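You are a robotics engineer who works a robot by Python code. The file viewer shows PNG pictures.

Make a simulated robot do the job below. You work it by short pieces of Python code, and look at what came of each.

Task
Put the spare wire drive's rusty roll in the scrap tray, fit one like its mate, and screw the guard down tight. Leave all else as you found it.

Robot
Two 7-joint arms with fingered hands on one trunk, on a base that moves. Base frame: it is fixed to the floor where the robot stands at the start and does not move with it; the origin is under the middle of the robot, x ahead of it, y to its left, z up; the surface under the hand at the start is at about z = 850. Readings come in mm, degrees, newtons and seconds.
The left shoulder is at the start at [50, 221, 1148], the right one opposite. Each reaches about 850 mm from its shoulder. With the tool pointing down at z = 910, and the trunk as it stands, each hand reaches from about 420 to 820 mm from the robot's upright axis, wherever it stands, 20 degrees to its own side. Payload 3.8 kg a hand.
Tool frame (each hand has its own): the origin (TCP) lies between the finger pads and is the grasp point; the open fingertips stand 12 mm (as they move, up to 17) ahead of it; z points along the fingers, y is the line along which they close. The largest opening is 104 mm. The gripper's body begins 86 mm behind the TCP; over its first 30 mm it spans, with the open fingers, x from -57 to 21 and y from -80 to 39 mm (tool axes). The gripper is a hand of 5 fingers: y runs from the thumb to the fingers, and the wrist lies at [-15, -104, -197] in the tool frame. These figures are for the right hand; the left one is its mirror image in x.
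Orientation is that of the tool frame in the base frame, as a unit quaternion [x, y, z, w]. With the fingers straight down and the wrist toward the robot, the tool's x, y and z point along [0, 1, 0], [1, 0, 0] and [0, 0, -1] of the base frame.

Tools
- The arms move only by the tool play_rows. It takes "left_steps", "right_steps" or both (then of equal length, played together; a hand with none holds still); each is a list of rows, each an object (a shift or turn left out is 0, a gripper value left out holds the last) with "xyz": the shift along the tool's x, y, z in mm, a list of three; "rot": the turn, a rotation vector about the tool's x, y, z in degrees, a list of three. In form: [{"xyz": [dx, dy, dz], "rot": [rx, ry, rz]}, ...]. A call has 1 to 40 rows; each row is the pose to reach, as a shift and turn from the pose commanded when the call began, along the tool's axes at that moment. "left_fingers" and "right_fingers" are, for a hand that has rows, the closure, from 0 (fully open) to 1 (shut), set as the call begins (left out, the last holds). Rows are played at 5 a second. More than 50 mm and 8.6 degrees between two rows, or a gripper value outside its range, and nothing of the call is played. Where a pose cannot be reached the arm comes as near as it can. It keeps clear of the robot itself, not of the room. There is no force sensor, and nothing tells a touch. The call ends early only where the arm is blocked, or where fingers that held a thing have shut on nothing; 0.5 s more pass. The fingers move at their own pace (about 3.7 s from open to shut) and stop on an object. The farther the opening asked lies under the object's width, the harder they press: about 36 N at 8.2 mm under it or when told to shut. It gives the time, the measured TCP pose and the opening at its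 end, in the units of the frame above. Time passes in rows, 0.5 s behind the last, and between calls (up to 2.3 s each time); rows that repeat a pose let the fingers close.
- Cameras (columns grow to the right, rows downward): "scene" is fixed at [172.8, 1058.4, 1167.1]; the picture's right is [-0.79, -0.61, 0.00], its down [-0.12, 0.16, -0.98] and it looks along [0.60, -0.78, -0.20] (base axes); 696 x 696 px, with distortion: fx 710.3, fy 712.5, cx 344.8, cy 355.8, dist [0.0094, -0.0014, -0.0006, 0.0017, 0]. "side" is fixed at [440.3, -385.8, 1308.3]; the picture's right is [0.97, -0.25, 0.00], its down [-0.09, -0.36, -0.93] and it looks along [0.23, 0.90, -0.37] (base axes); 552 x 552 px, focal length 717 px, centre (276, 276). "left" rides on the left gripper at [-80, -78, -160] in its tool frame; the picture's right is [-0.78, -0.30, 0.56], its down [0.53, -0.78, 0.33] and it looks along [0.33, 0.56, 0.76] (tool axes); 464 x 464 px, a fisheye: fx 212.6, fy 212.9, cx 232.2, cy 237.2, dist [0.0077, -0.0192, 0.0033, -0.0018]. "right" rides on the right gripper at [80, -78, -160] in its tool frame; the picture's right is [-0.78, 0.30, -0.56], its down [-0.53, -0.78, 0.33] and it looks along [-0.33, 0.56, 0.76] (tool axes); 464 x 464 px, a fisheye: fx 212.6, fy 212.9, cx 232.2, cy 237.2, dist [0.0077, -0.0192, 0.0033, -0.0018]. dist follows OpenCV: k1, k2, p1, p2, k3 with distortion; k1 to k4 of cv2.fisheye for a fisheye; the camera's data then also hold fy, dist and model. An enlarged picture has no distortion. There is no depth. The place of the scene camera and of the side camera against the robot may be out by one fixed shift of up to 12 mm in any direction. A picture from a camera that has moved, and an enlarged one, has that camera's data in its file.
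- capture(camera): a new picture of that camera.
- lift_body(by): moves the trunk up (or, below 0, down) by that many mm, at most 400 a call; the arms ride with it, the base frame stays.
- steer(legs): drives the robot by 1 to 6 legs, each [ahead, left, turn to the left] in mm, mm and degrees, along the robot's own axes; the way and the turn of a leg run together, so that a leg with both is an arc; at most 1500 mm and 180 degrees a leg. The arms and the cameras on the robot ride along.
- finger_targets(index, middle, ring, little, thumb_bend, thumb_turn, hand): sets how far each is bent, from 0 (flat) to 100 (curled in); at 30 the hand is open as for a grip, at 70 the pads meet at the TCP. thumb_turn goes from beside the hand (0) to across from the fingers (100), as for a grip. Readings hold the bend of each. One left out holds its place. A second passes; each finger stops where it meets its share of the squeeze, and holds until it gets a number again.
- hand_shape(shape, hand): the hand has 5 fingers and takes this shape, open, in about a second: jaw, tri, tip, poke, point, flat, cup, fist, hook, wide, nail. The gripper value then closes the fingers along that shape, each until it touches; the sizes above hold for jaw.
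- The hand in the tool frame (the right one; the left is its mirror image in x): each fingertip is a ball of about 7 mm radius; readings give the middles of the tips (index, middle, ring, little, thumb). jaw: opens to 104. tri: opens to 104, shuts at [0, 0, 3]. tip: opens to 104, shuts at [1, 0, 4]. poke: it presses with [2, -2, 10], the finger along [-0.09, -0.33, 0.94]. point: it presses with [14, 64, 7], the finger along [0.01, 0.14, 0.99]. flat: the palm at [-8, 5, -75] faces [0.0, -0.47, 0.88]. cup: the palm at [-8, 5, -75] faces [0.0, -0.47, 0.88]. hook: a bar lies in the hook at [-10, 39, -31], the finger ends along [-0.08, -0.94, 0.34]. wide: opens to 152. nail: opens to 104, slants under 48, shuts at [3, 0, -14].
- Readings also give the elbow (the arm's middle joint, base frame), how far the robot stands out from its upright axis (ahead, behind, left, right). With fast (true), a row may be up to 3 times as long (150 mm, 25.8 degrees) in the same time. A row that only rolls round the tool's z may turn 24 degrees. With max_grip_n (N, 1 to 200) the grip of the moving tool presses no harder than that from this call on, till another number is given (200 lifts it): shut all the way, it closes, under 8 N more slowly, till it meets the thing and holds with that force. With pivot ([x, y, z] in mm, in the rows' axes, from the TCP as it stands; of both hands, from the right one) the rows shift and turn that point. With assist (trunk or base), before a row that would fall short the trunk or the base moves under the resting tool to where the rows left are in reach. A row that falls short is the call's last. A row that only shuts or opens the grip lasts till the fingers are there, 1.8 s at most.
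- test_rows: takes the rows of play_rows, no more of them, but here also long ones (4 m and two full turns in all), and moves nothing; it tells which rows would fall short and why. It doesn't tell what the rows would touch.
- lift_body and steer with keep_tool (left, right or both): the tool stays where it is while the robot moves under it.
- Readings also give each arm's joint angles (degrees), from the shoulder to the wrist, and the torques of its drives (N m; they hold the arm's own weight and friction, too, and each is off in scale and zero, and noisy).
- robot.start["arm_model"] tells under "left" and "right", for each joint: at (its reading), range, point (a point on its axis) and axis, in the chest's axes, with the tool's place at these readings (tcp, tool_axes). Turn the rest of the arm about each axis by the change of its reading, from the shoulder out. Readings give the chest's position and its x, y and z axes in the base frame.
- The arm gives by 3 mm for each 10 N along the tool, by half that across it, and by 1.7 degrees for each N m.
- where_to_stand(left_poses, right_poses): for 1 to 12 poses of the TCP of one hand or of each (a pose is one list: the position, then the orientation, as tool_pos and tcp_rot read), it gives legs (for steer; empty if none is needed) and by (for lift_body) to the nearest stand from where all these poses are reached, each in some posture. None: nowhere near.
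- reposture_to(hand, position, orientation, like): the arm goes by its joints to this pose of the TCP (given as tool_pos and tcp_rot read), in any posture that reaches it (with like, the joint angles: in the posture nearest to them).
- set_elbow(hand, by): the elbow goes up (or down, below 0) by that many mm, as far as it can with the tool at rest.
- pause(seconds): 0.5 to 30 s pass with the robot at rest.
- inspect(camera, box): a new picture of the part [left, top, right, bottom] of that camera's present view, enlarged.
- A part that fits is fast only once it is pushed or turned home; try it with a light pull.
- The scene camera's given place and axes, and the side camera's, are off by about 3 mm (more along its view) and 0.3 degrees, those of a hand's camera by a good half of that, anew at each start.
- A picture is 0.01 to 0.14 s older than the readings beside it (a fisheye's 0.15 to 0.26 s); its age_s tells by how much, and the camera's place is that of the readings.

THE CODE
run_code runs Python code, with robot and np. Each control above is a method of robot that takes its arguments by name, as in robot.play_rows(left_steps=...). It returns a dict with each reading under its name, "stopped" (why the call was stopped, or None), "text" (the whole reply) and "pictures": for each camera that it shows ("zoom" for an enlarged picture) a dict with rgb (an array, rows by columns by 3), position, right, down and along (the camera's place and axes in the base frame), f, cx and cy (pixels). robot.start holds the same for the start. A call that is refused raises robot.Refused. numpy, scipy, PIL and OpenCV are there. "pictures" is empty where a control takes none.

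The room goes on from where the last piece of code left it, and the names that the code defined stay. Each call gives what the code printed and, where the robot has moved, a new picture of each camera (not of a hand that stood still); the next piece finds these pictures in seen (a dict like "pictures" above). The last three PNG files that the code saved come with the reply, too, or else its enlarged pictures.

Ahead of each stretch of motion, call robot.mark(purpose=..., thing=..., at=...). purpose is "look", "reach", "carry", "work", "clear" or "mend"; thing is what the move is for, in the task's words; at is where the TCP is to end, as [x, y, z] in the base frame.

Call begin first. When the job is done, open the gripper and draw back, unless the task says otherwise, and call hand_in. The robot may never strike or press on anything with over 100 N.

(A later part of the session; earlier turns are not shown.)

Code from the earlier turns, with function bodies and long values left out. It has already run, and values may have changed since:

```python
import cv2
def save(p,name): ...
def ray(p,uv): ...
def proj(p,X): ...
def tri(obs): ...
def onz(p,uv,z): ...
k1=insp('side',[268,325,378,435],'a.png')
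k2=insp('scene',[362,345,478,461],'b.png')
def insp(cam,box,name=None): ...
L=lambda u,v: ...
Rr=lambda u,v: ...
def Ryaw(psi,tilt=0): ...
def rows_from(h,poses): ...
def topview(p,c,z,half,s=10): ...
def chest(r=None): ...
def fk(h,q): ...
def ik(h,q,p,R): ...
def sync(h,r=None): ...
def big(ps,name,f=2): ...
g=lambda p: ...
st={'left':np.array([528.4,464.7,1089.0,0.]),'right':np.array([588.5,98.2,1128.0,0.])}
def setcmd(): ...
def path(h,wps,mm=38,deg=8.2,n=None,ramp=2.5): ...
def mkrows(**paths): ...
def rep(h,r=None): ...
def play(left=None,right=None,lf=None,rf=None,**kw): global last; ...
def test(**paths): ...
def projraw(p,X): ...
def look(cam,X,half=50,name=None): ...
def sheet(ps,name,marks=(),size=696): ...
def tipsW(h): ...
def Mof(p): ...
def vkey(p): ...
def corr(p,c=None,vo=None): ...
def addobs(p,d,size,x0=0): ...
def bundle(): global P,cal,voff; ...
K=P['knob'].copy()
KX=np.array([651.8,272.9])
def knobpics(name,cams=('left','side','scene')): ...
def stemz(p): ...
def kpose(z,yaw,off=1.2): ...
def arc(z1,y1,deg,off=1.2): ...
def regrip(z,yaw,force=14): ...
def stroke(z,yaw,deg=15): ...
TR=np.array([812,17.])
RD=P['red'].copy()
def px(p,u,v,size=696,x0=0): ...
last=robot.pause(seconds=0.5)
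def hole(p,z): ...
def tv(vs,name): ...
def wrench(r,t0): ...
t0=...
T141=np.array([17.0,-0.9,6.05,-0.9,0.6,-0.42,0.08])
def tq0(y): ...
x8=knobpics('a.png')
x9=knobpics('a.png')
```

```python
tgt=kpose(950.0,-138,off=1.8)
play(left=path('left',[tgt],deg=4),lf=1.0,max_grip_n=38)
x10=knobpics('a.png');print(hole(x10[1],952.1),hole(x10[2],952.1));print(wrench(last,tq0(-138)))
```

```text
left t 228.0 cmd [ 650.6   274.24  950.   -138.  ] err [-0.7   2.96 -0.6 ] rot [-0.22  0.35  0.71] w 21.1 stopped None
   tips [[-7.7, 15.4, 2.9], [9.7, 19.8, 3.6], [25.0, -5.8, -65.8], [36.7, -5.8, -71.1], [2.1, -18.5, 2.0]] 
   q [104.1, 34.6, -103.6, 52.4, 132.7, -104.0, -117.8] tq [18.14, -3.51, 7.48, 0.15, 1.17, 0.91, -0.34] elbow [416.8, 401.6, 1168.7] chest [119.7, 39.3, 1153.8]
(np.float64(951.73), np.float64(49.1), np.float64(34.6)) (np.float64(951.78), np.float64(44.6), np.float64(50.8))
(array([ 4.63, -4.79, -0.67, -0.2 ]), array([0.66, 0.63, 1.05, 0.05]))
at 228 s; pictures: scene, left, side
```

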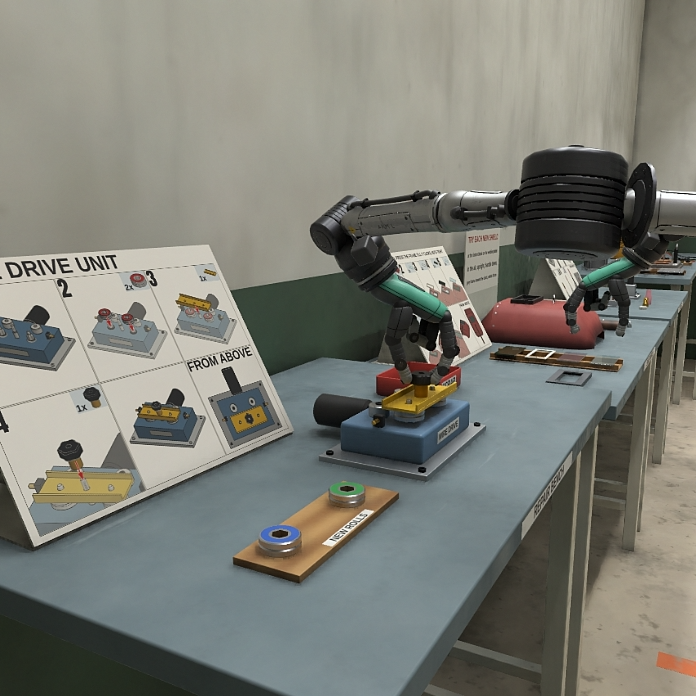

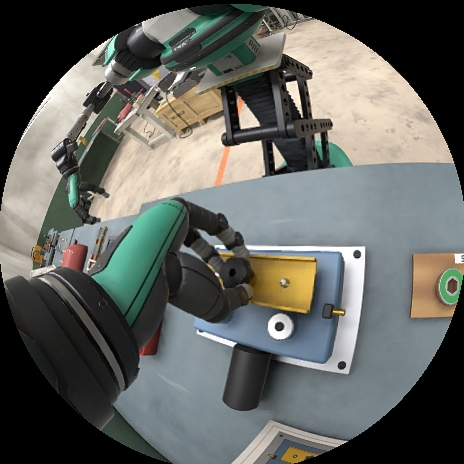

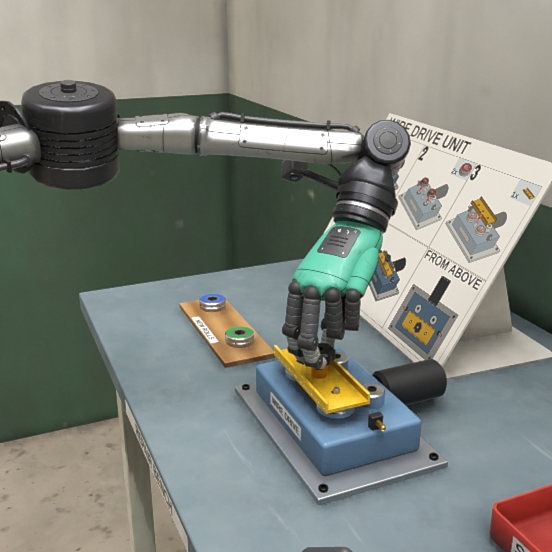

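View /workdir/runs/start0/a.png

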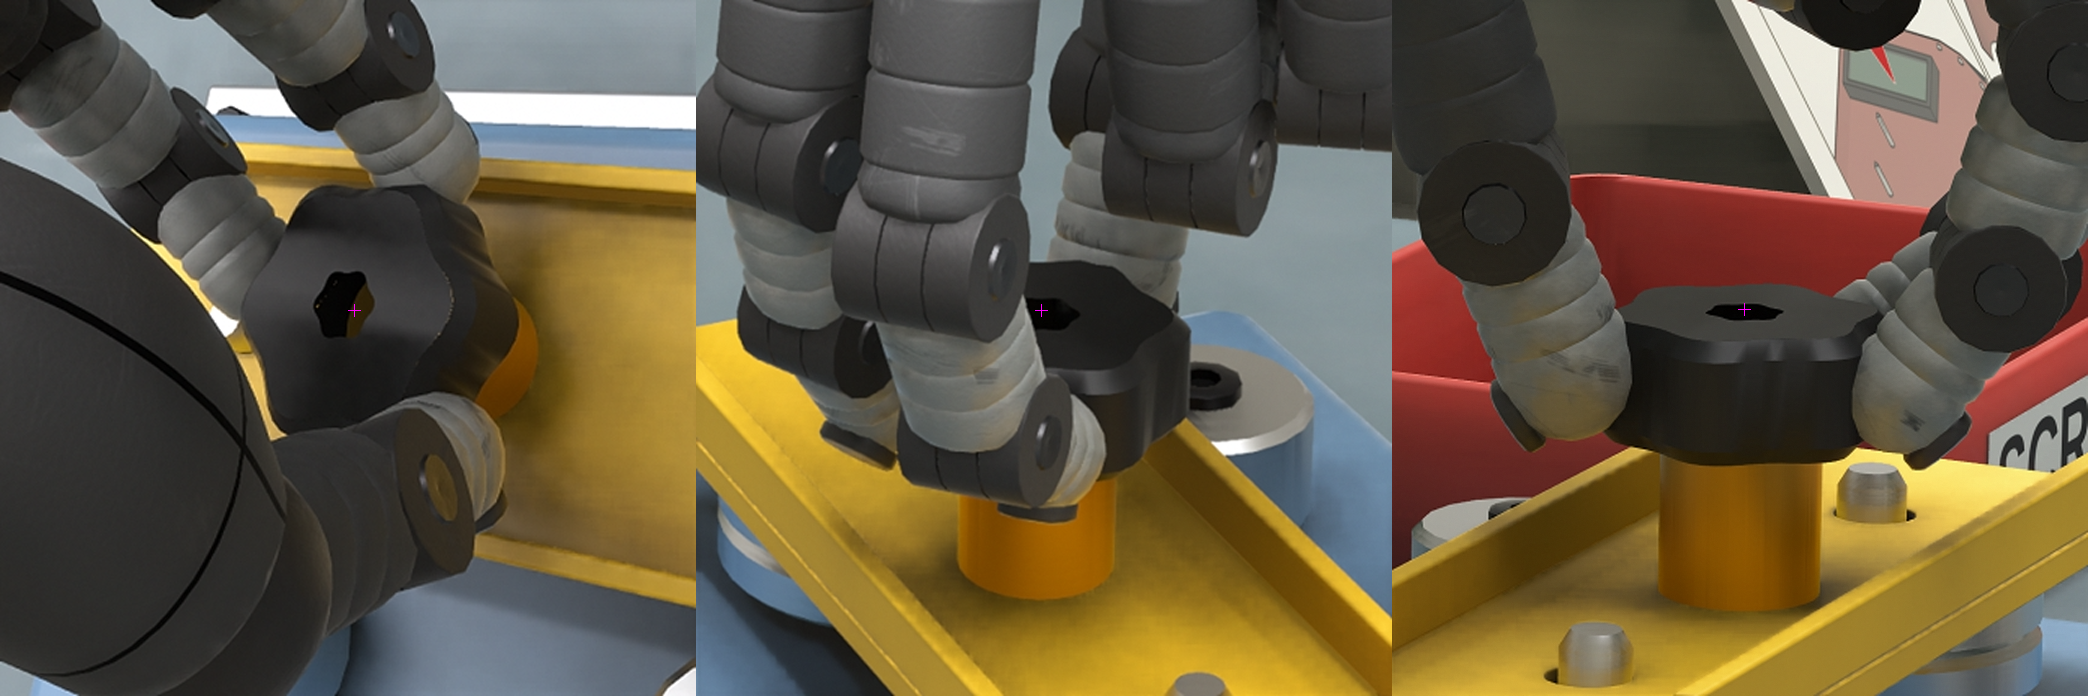

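```python
play(left=path('left',[kpose(950.0,-160,off=-0.6)],deg=4))
x11=knobpics('a.png');print(hole(x11[1],952.1),hole(x11[2],952.1));print(wrench(last,np.array([17.48,-0.46,5.46,-0.68,0.51,-0.55,0.1])))
```

```text
left t 230.0 cmd [ 652.01  272.34  950.   -160.  ] err [-4.51  8.26 -1.1 ] rot [ 0.49  0.5  -0.05] w 19.9 stopped None
   tips [[-7.8, 11.6, 2.1], [16.2, 18.8, 4.2], [25.0, -5.8, -65.8], [36.7, -5.8, -71.1], [-7.7, -13.1, 0.3]] 
   q [104.5, 26.6, -106.8, 45.0, 127.0, -114.4, -139.0] tq [19.41, -7.49, 9.72, 1.43, 3.33, 2.17, -0.33] elbow [434.0, 367.9, 1171.4] chest [120.0, 41.8, 1154.0]
(np.float64(951.65), np.float64(45.6), np.float64(53.2)) (np.float64(951.78), np.float64(45.5), np.float64(51.0))
(array([  6.88, -15.54,   0.71,   0.29]), array([0.76, 0.59, 1.1 , 0.06]))
at 230 s; pictures: scene, left, side
```

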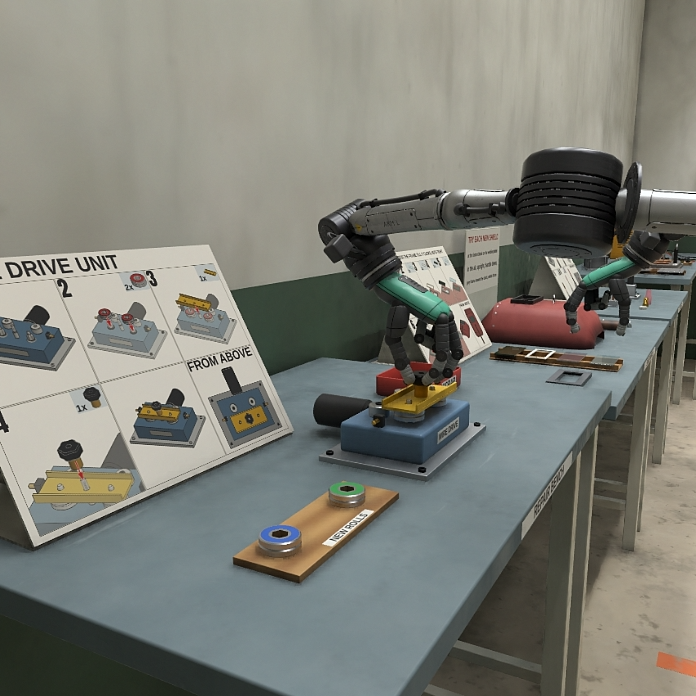

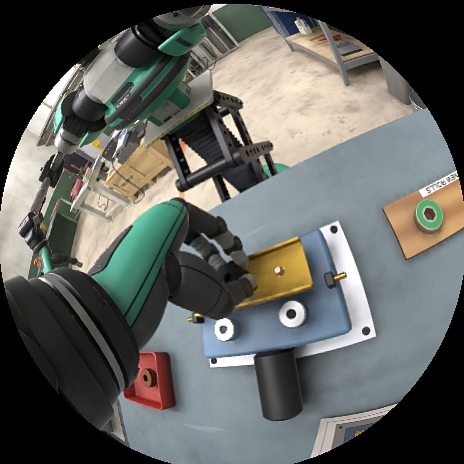

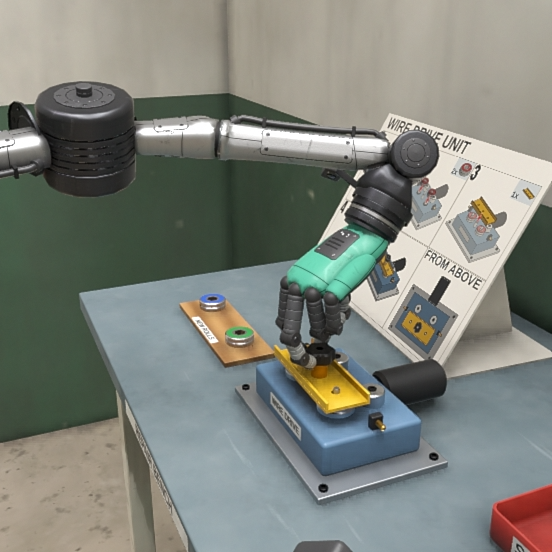

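View /workdir/runs/start0/a.png

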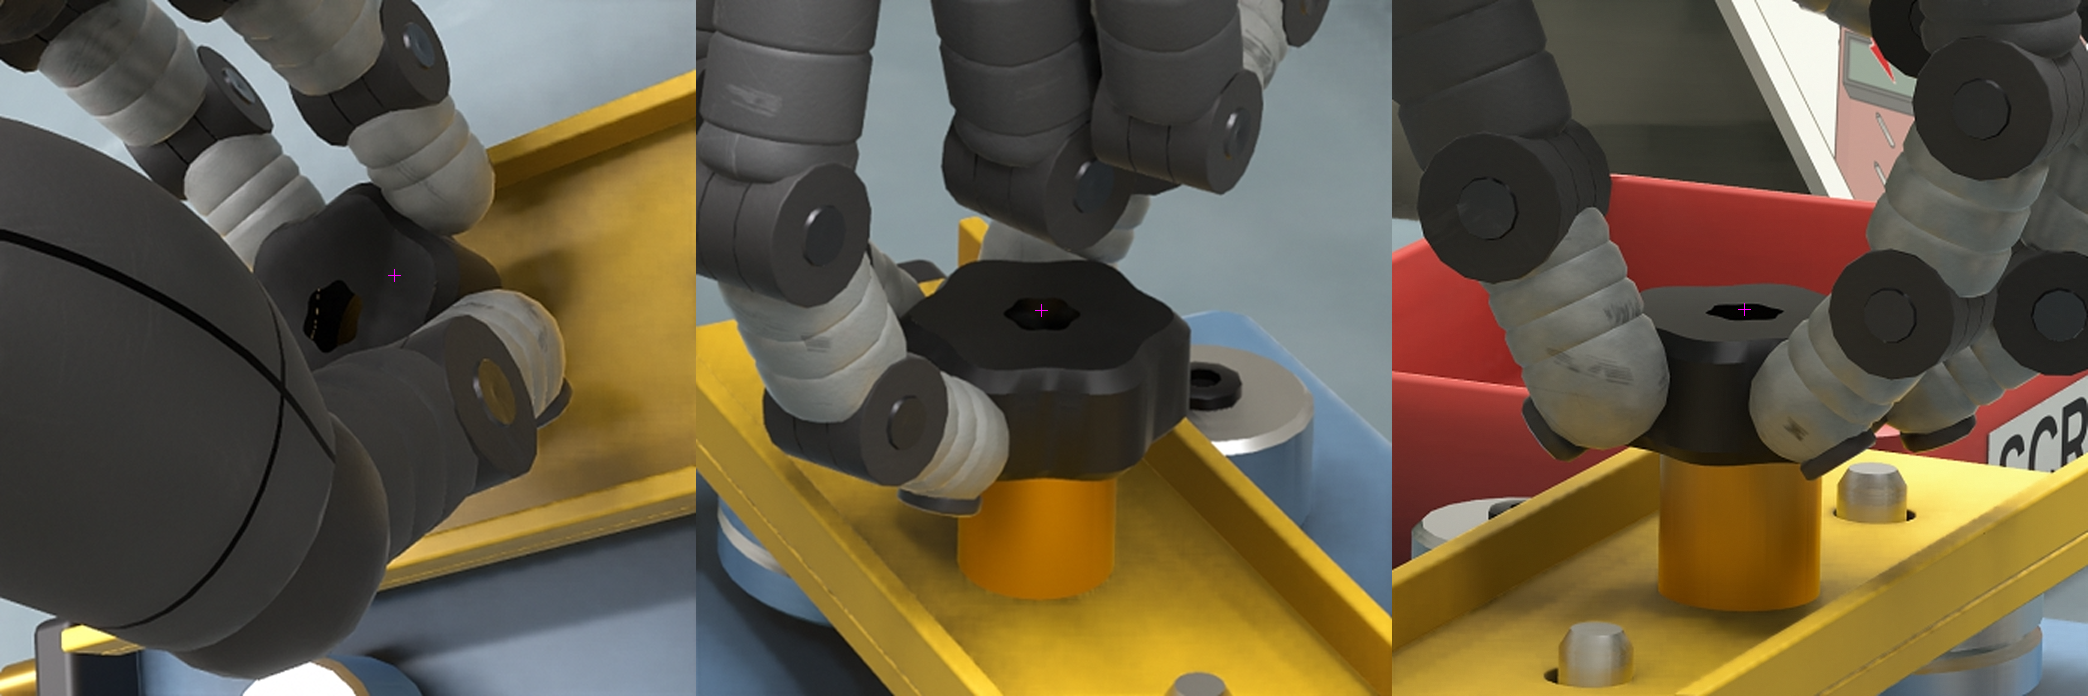

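```python
END=np.array([540,470,1080,-45.])
robot.mark(purpose='clear',thing='guard knob',at=END[:3].tolist())
play(left=[st['left']],lf=0.5)
x12=knobpics('b.png');print(hole(x12[1],952.1),hole(x12[2],952.1))
pl=path('left',[[652,273,985,-156],[625,330,1035,-125],END]);test(left=pl);print(pl[:3])
```

```text
left t 231.7 cmd [ 652.01  272.34  950.   -160.  ] err [-0.61 -0.14  0.1 ] rot [-0.12  0.23  0.11] w 52.9 stopped None
   tips [[-9.0, 32.9, 4.7], [9.7, 32.1, 4.1], [24.9, -7.5, -56.8], [36.3, -8.4, -60.8], [0.6, -34.2, 2.2]] 
   q [104.4, 26.0, -106.5, 44.5, 127.3, -113.9, -139.0] tq [17.64, -0.32, 5.6, -1.21, 0.47, -0.56, 0.12] elbow [434.1, 363.8, 1168.8] chest [121.1, 38.8, 1152.6]
(np.float64(951.8), np.float64(45.8), np.float64(50.6)) (np.float64(951.93), np.float64(45.8), np.float64(50.8))
every row is in reach
left fingertips at the last pose, as now bent (base frame): [[557.0, 441.0, 1076.0], [570.0, 453.0, 1076.0], [553.0, 493.0, 1137.0], [560.0, 501.0, 1142.0], [516.0, 494.0, 1077.0]]
[[ 652.    272.44  964.27 -158.97]
 [ 651.57  274.2   991.41 -154.32]
 [ 645.91  286.84 1008.75 -146.62]]
at 232 s; pictures: scene, left, side
```

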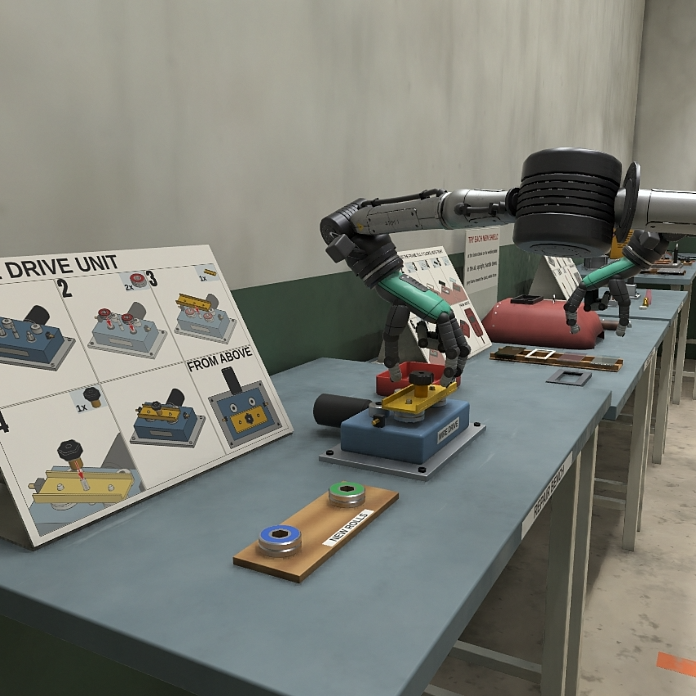

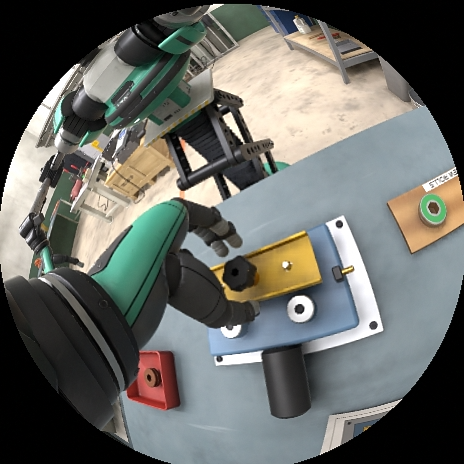

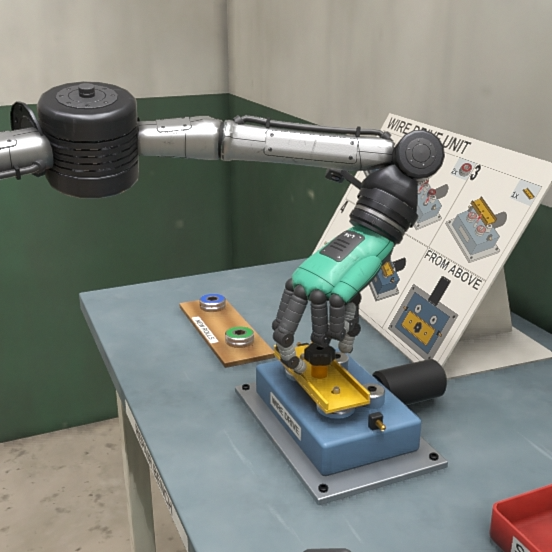

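```python
play(left=pl,lf=0.0)
last=robot.pause(seconds=0.5)
f1=insp('side',[268,325,378,435]);f2=insp('scene',[362,345,478,461])
print(hole(k1,952.1),hole(f1,952.1));print(hole(k2,952.1),hole(f2,952.1))
def shift(a,b,box):
    l,t,r_,b_=box;A=g(a)[t:b_,l:r_];B=g(b)[t:b_,l:r_]
    Wm=np.eye(2,3,dtype=np.float32)
    cc,Wm=cv2.findTransformECC(A,B,Wm,cv2.MOTION_TRANSLATION,(3,100,1e-6),None,3);return round(cc,3),Wm[:,2]
for nm,bx in [('guard BL',(112,315,160,368)),('guard FR',(535,212,575,282)),('label',(445,425,590,595)),('guard FL',(315,352,370,400))]: print(nm,shift(k2,f2,bx))
sheet([k2,f2,f1],'a.png')
f3=[look('left',K+[0,0,-30],110),look('right',[*TR,865],95),look('scene',RD,110)];sheet(f3,'b.png')
```

```text
left t 235.6 cmd [ 540.  470. 1080.  -45.] err [1.2 0.6 0.1] rot [-0.06 -0.15 -0.23] w 102.3 stopped None
   tips [[-9.3, 58.4, 2.9], [8.5, 59.0, 4.0], [24.9, -7.6, -56.6], [36.3, -8.4, -60.8], [0.1, -60.3, 2.2]] 
   q [130.1, 93.4, -99.4, 98.3, 114.4, -83.0, -36.6] tq [6.52, -6.21, 8.06, 0.32, 0.48, 0.48, 0.08] elbow [172.6, 553.5, 1149.7] chest [120.5, 39.3, 1153.7]
(np.float64(951.9), np.float64(9.0), np.float64(48.5)) (np.float64(951.86), np.float64(45.5), np.float64(48.2))
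(np.float64(952.03), np.float64(9.3), np.float64(49.6)) (np.float64(951.98), np.float64(45.7), np.float64(49.2))
guard BL (0.983, array([-4.87, -0.01], dtype=float32))
guard FR (0.912, array([0.54, 1.83], dtype=float32))
label (1.0, array([-0.  , -0.01], dtype=float32))
guard FL (0.932, array([-6.42,  0.63], dtype=float32))
at 236 s; pictures: scene, left, side
```

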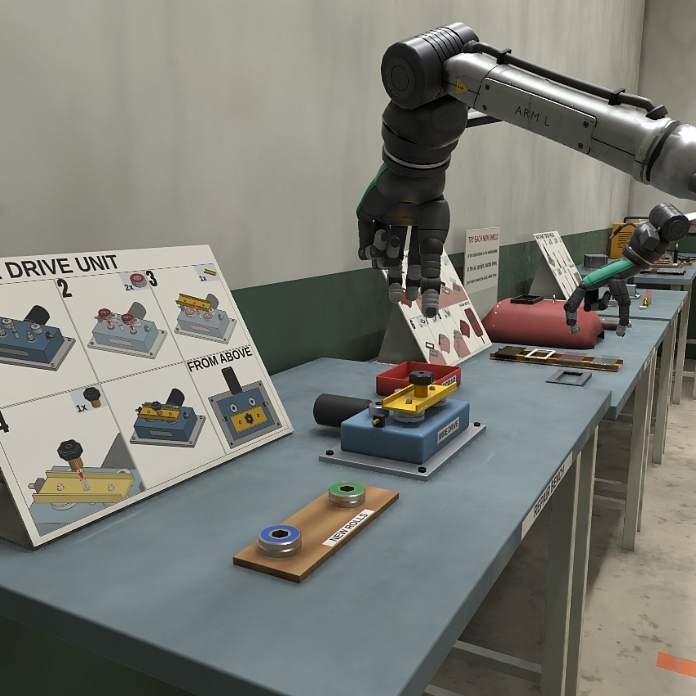

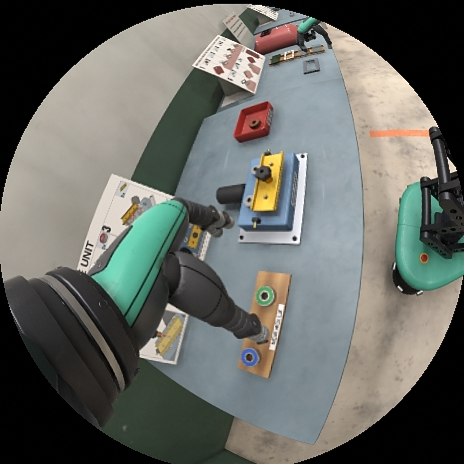

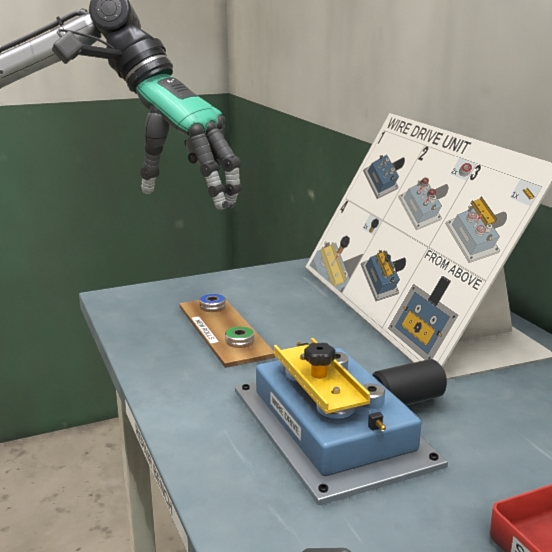

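View /workdir/runs/start0/a.png

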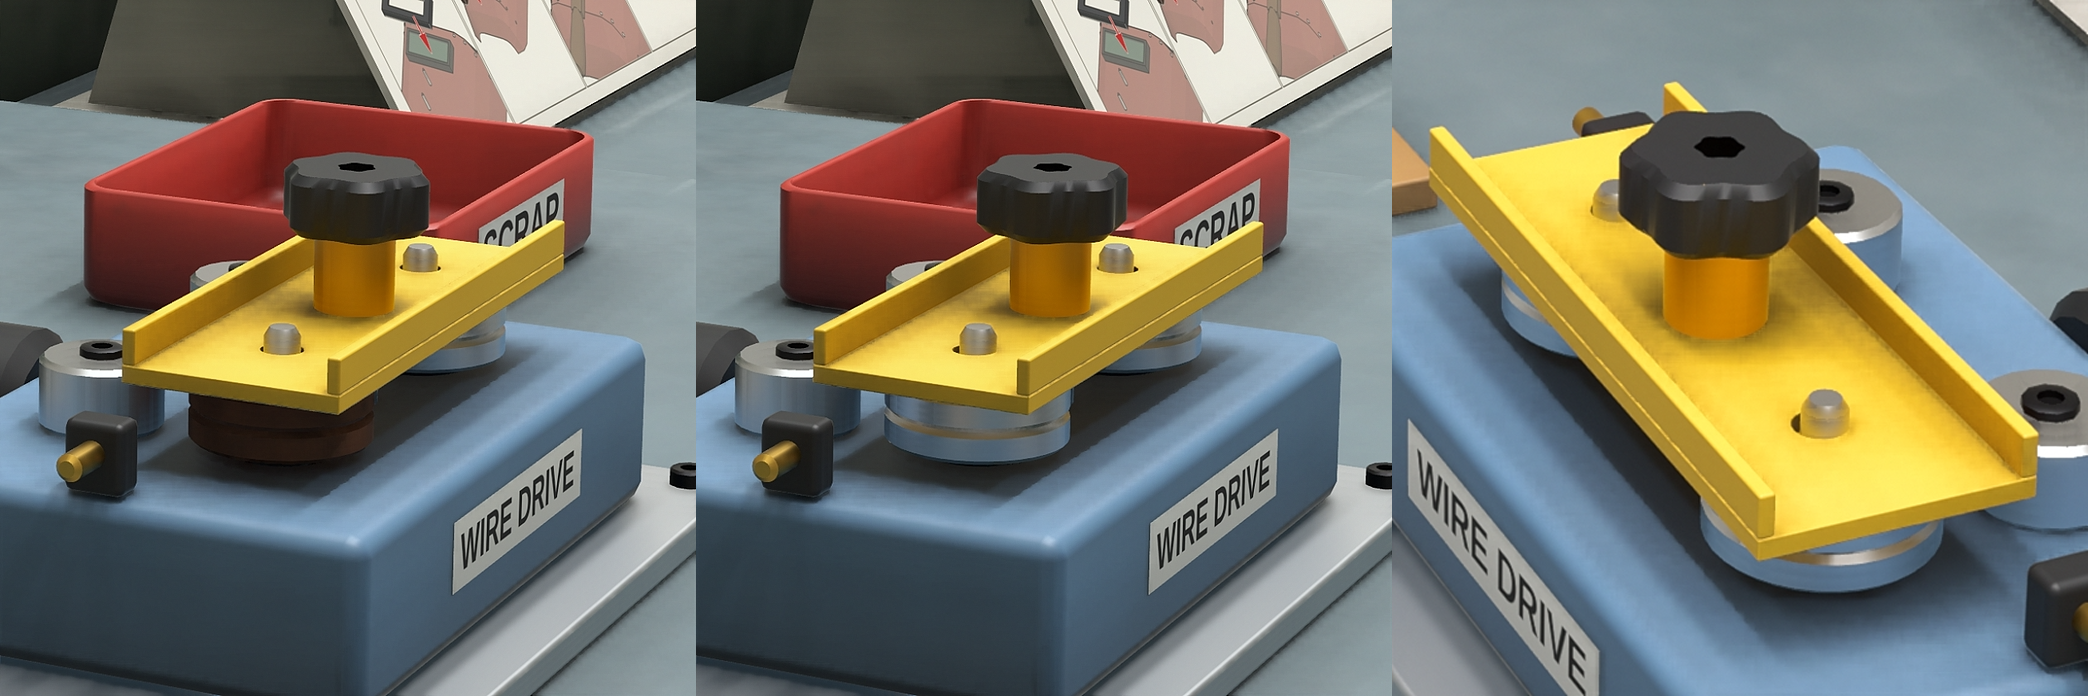

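View /workdir/runs/start0/b.png

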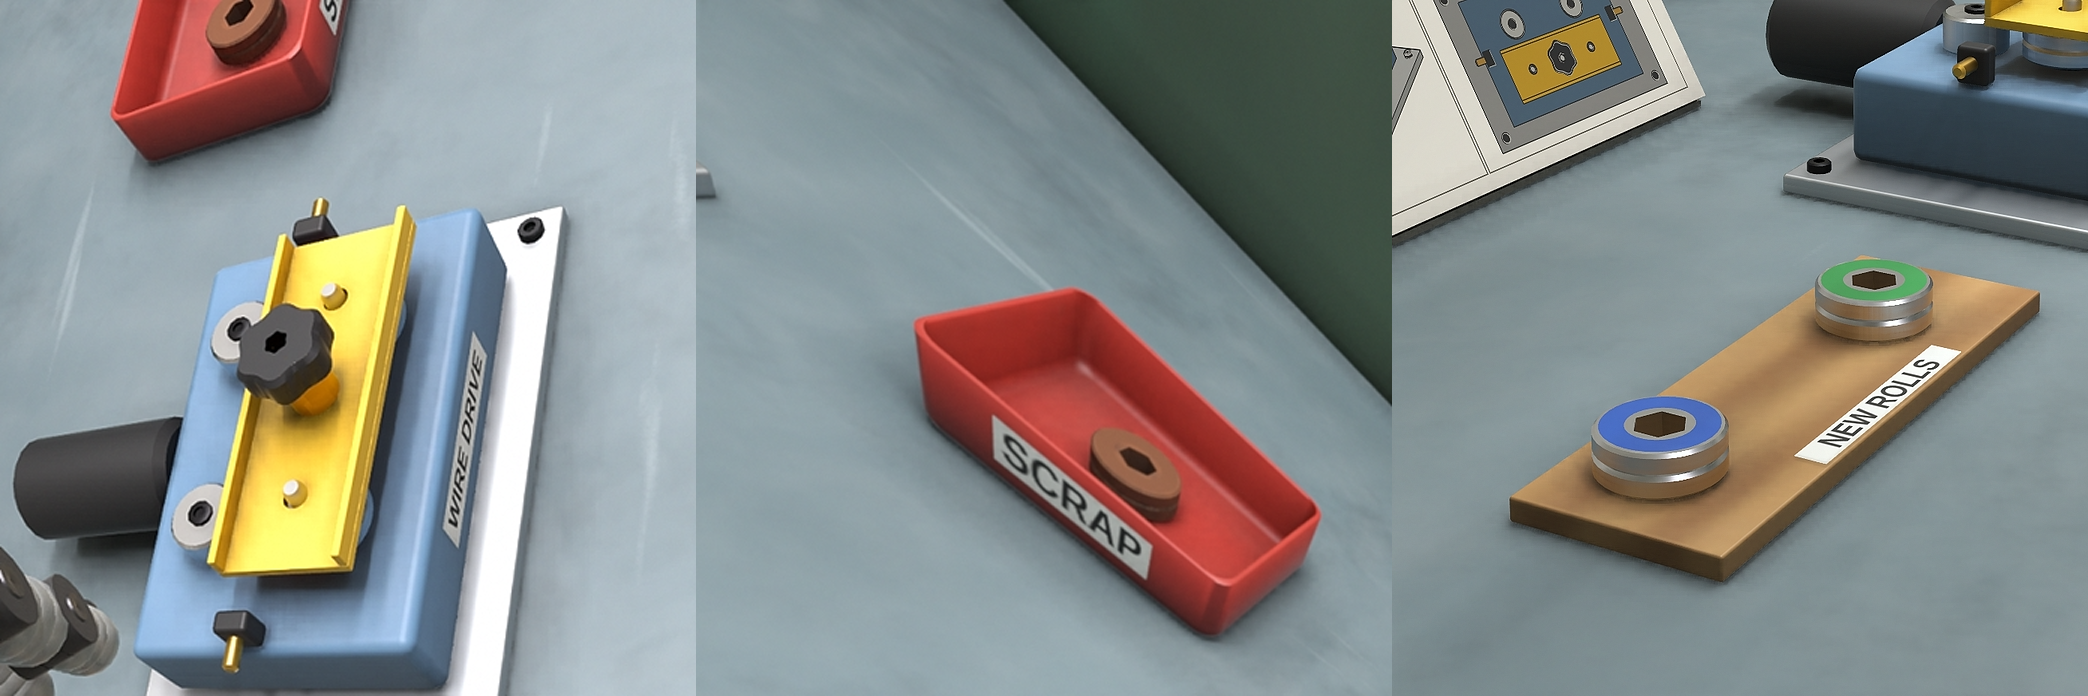

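Request:
hand_in()

```text
Handed in.
```

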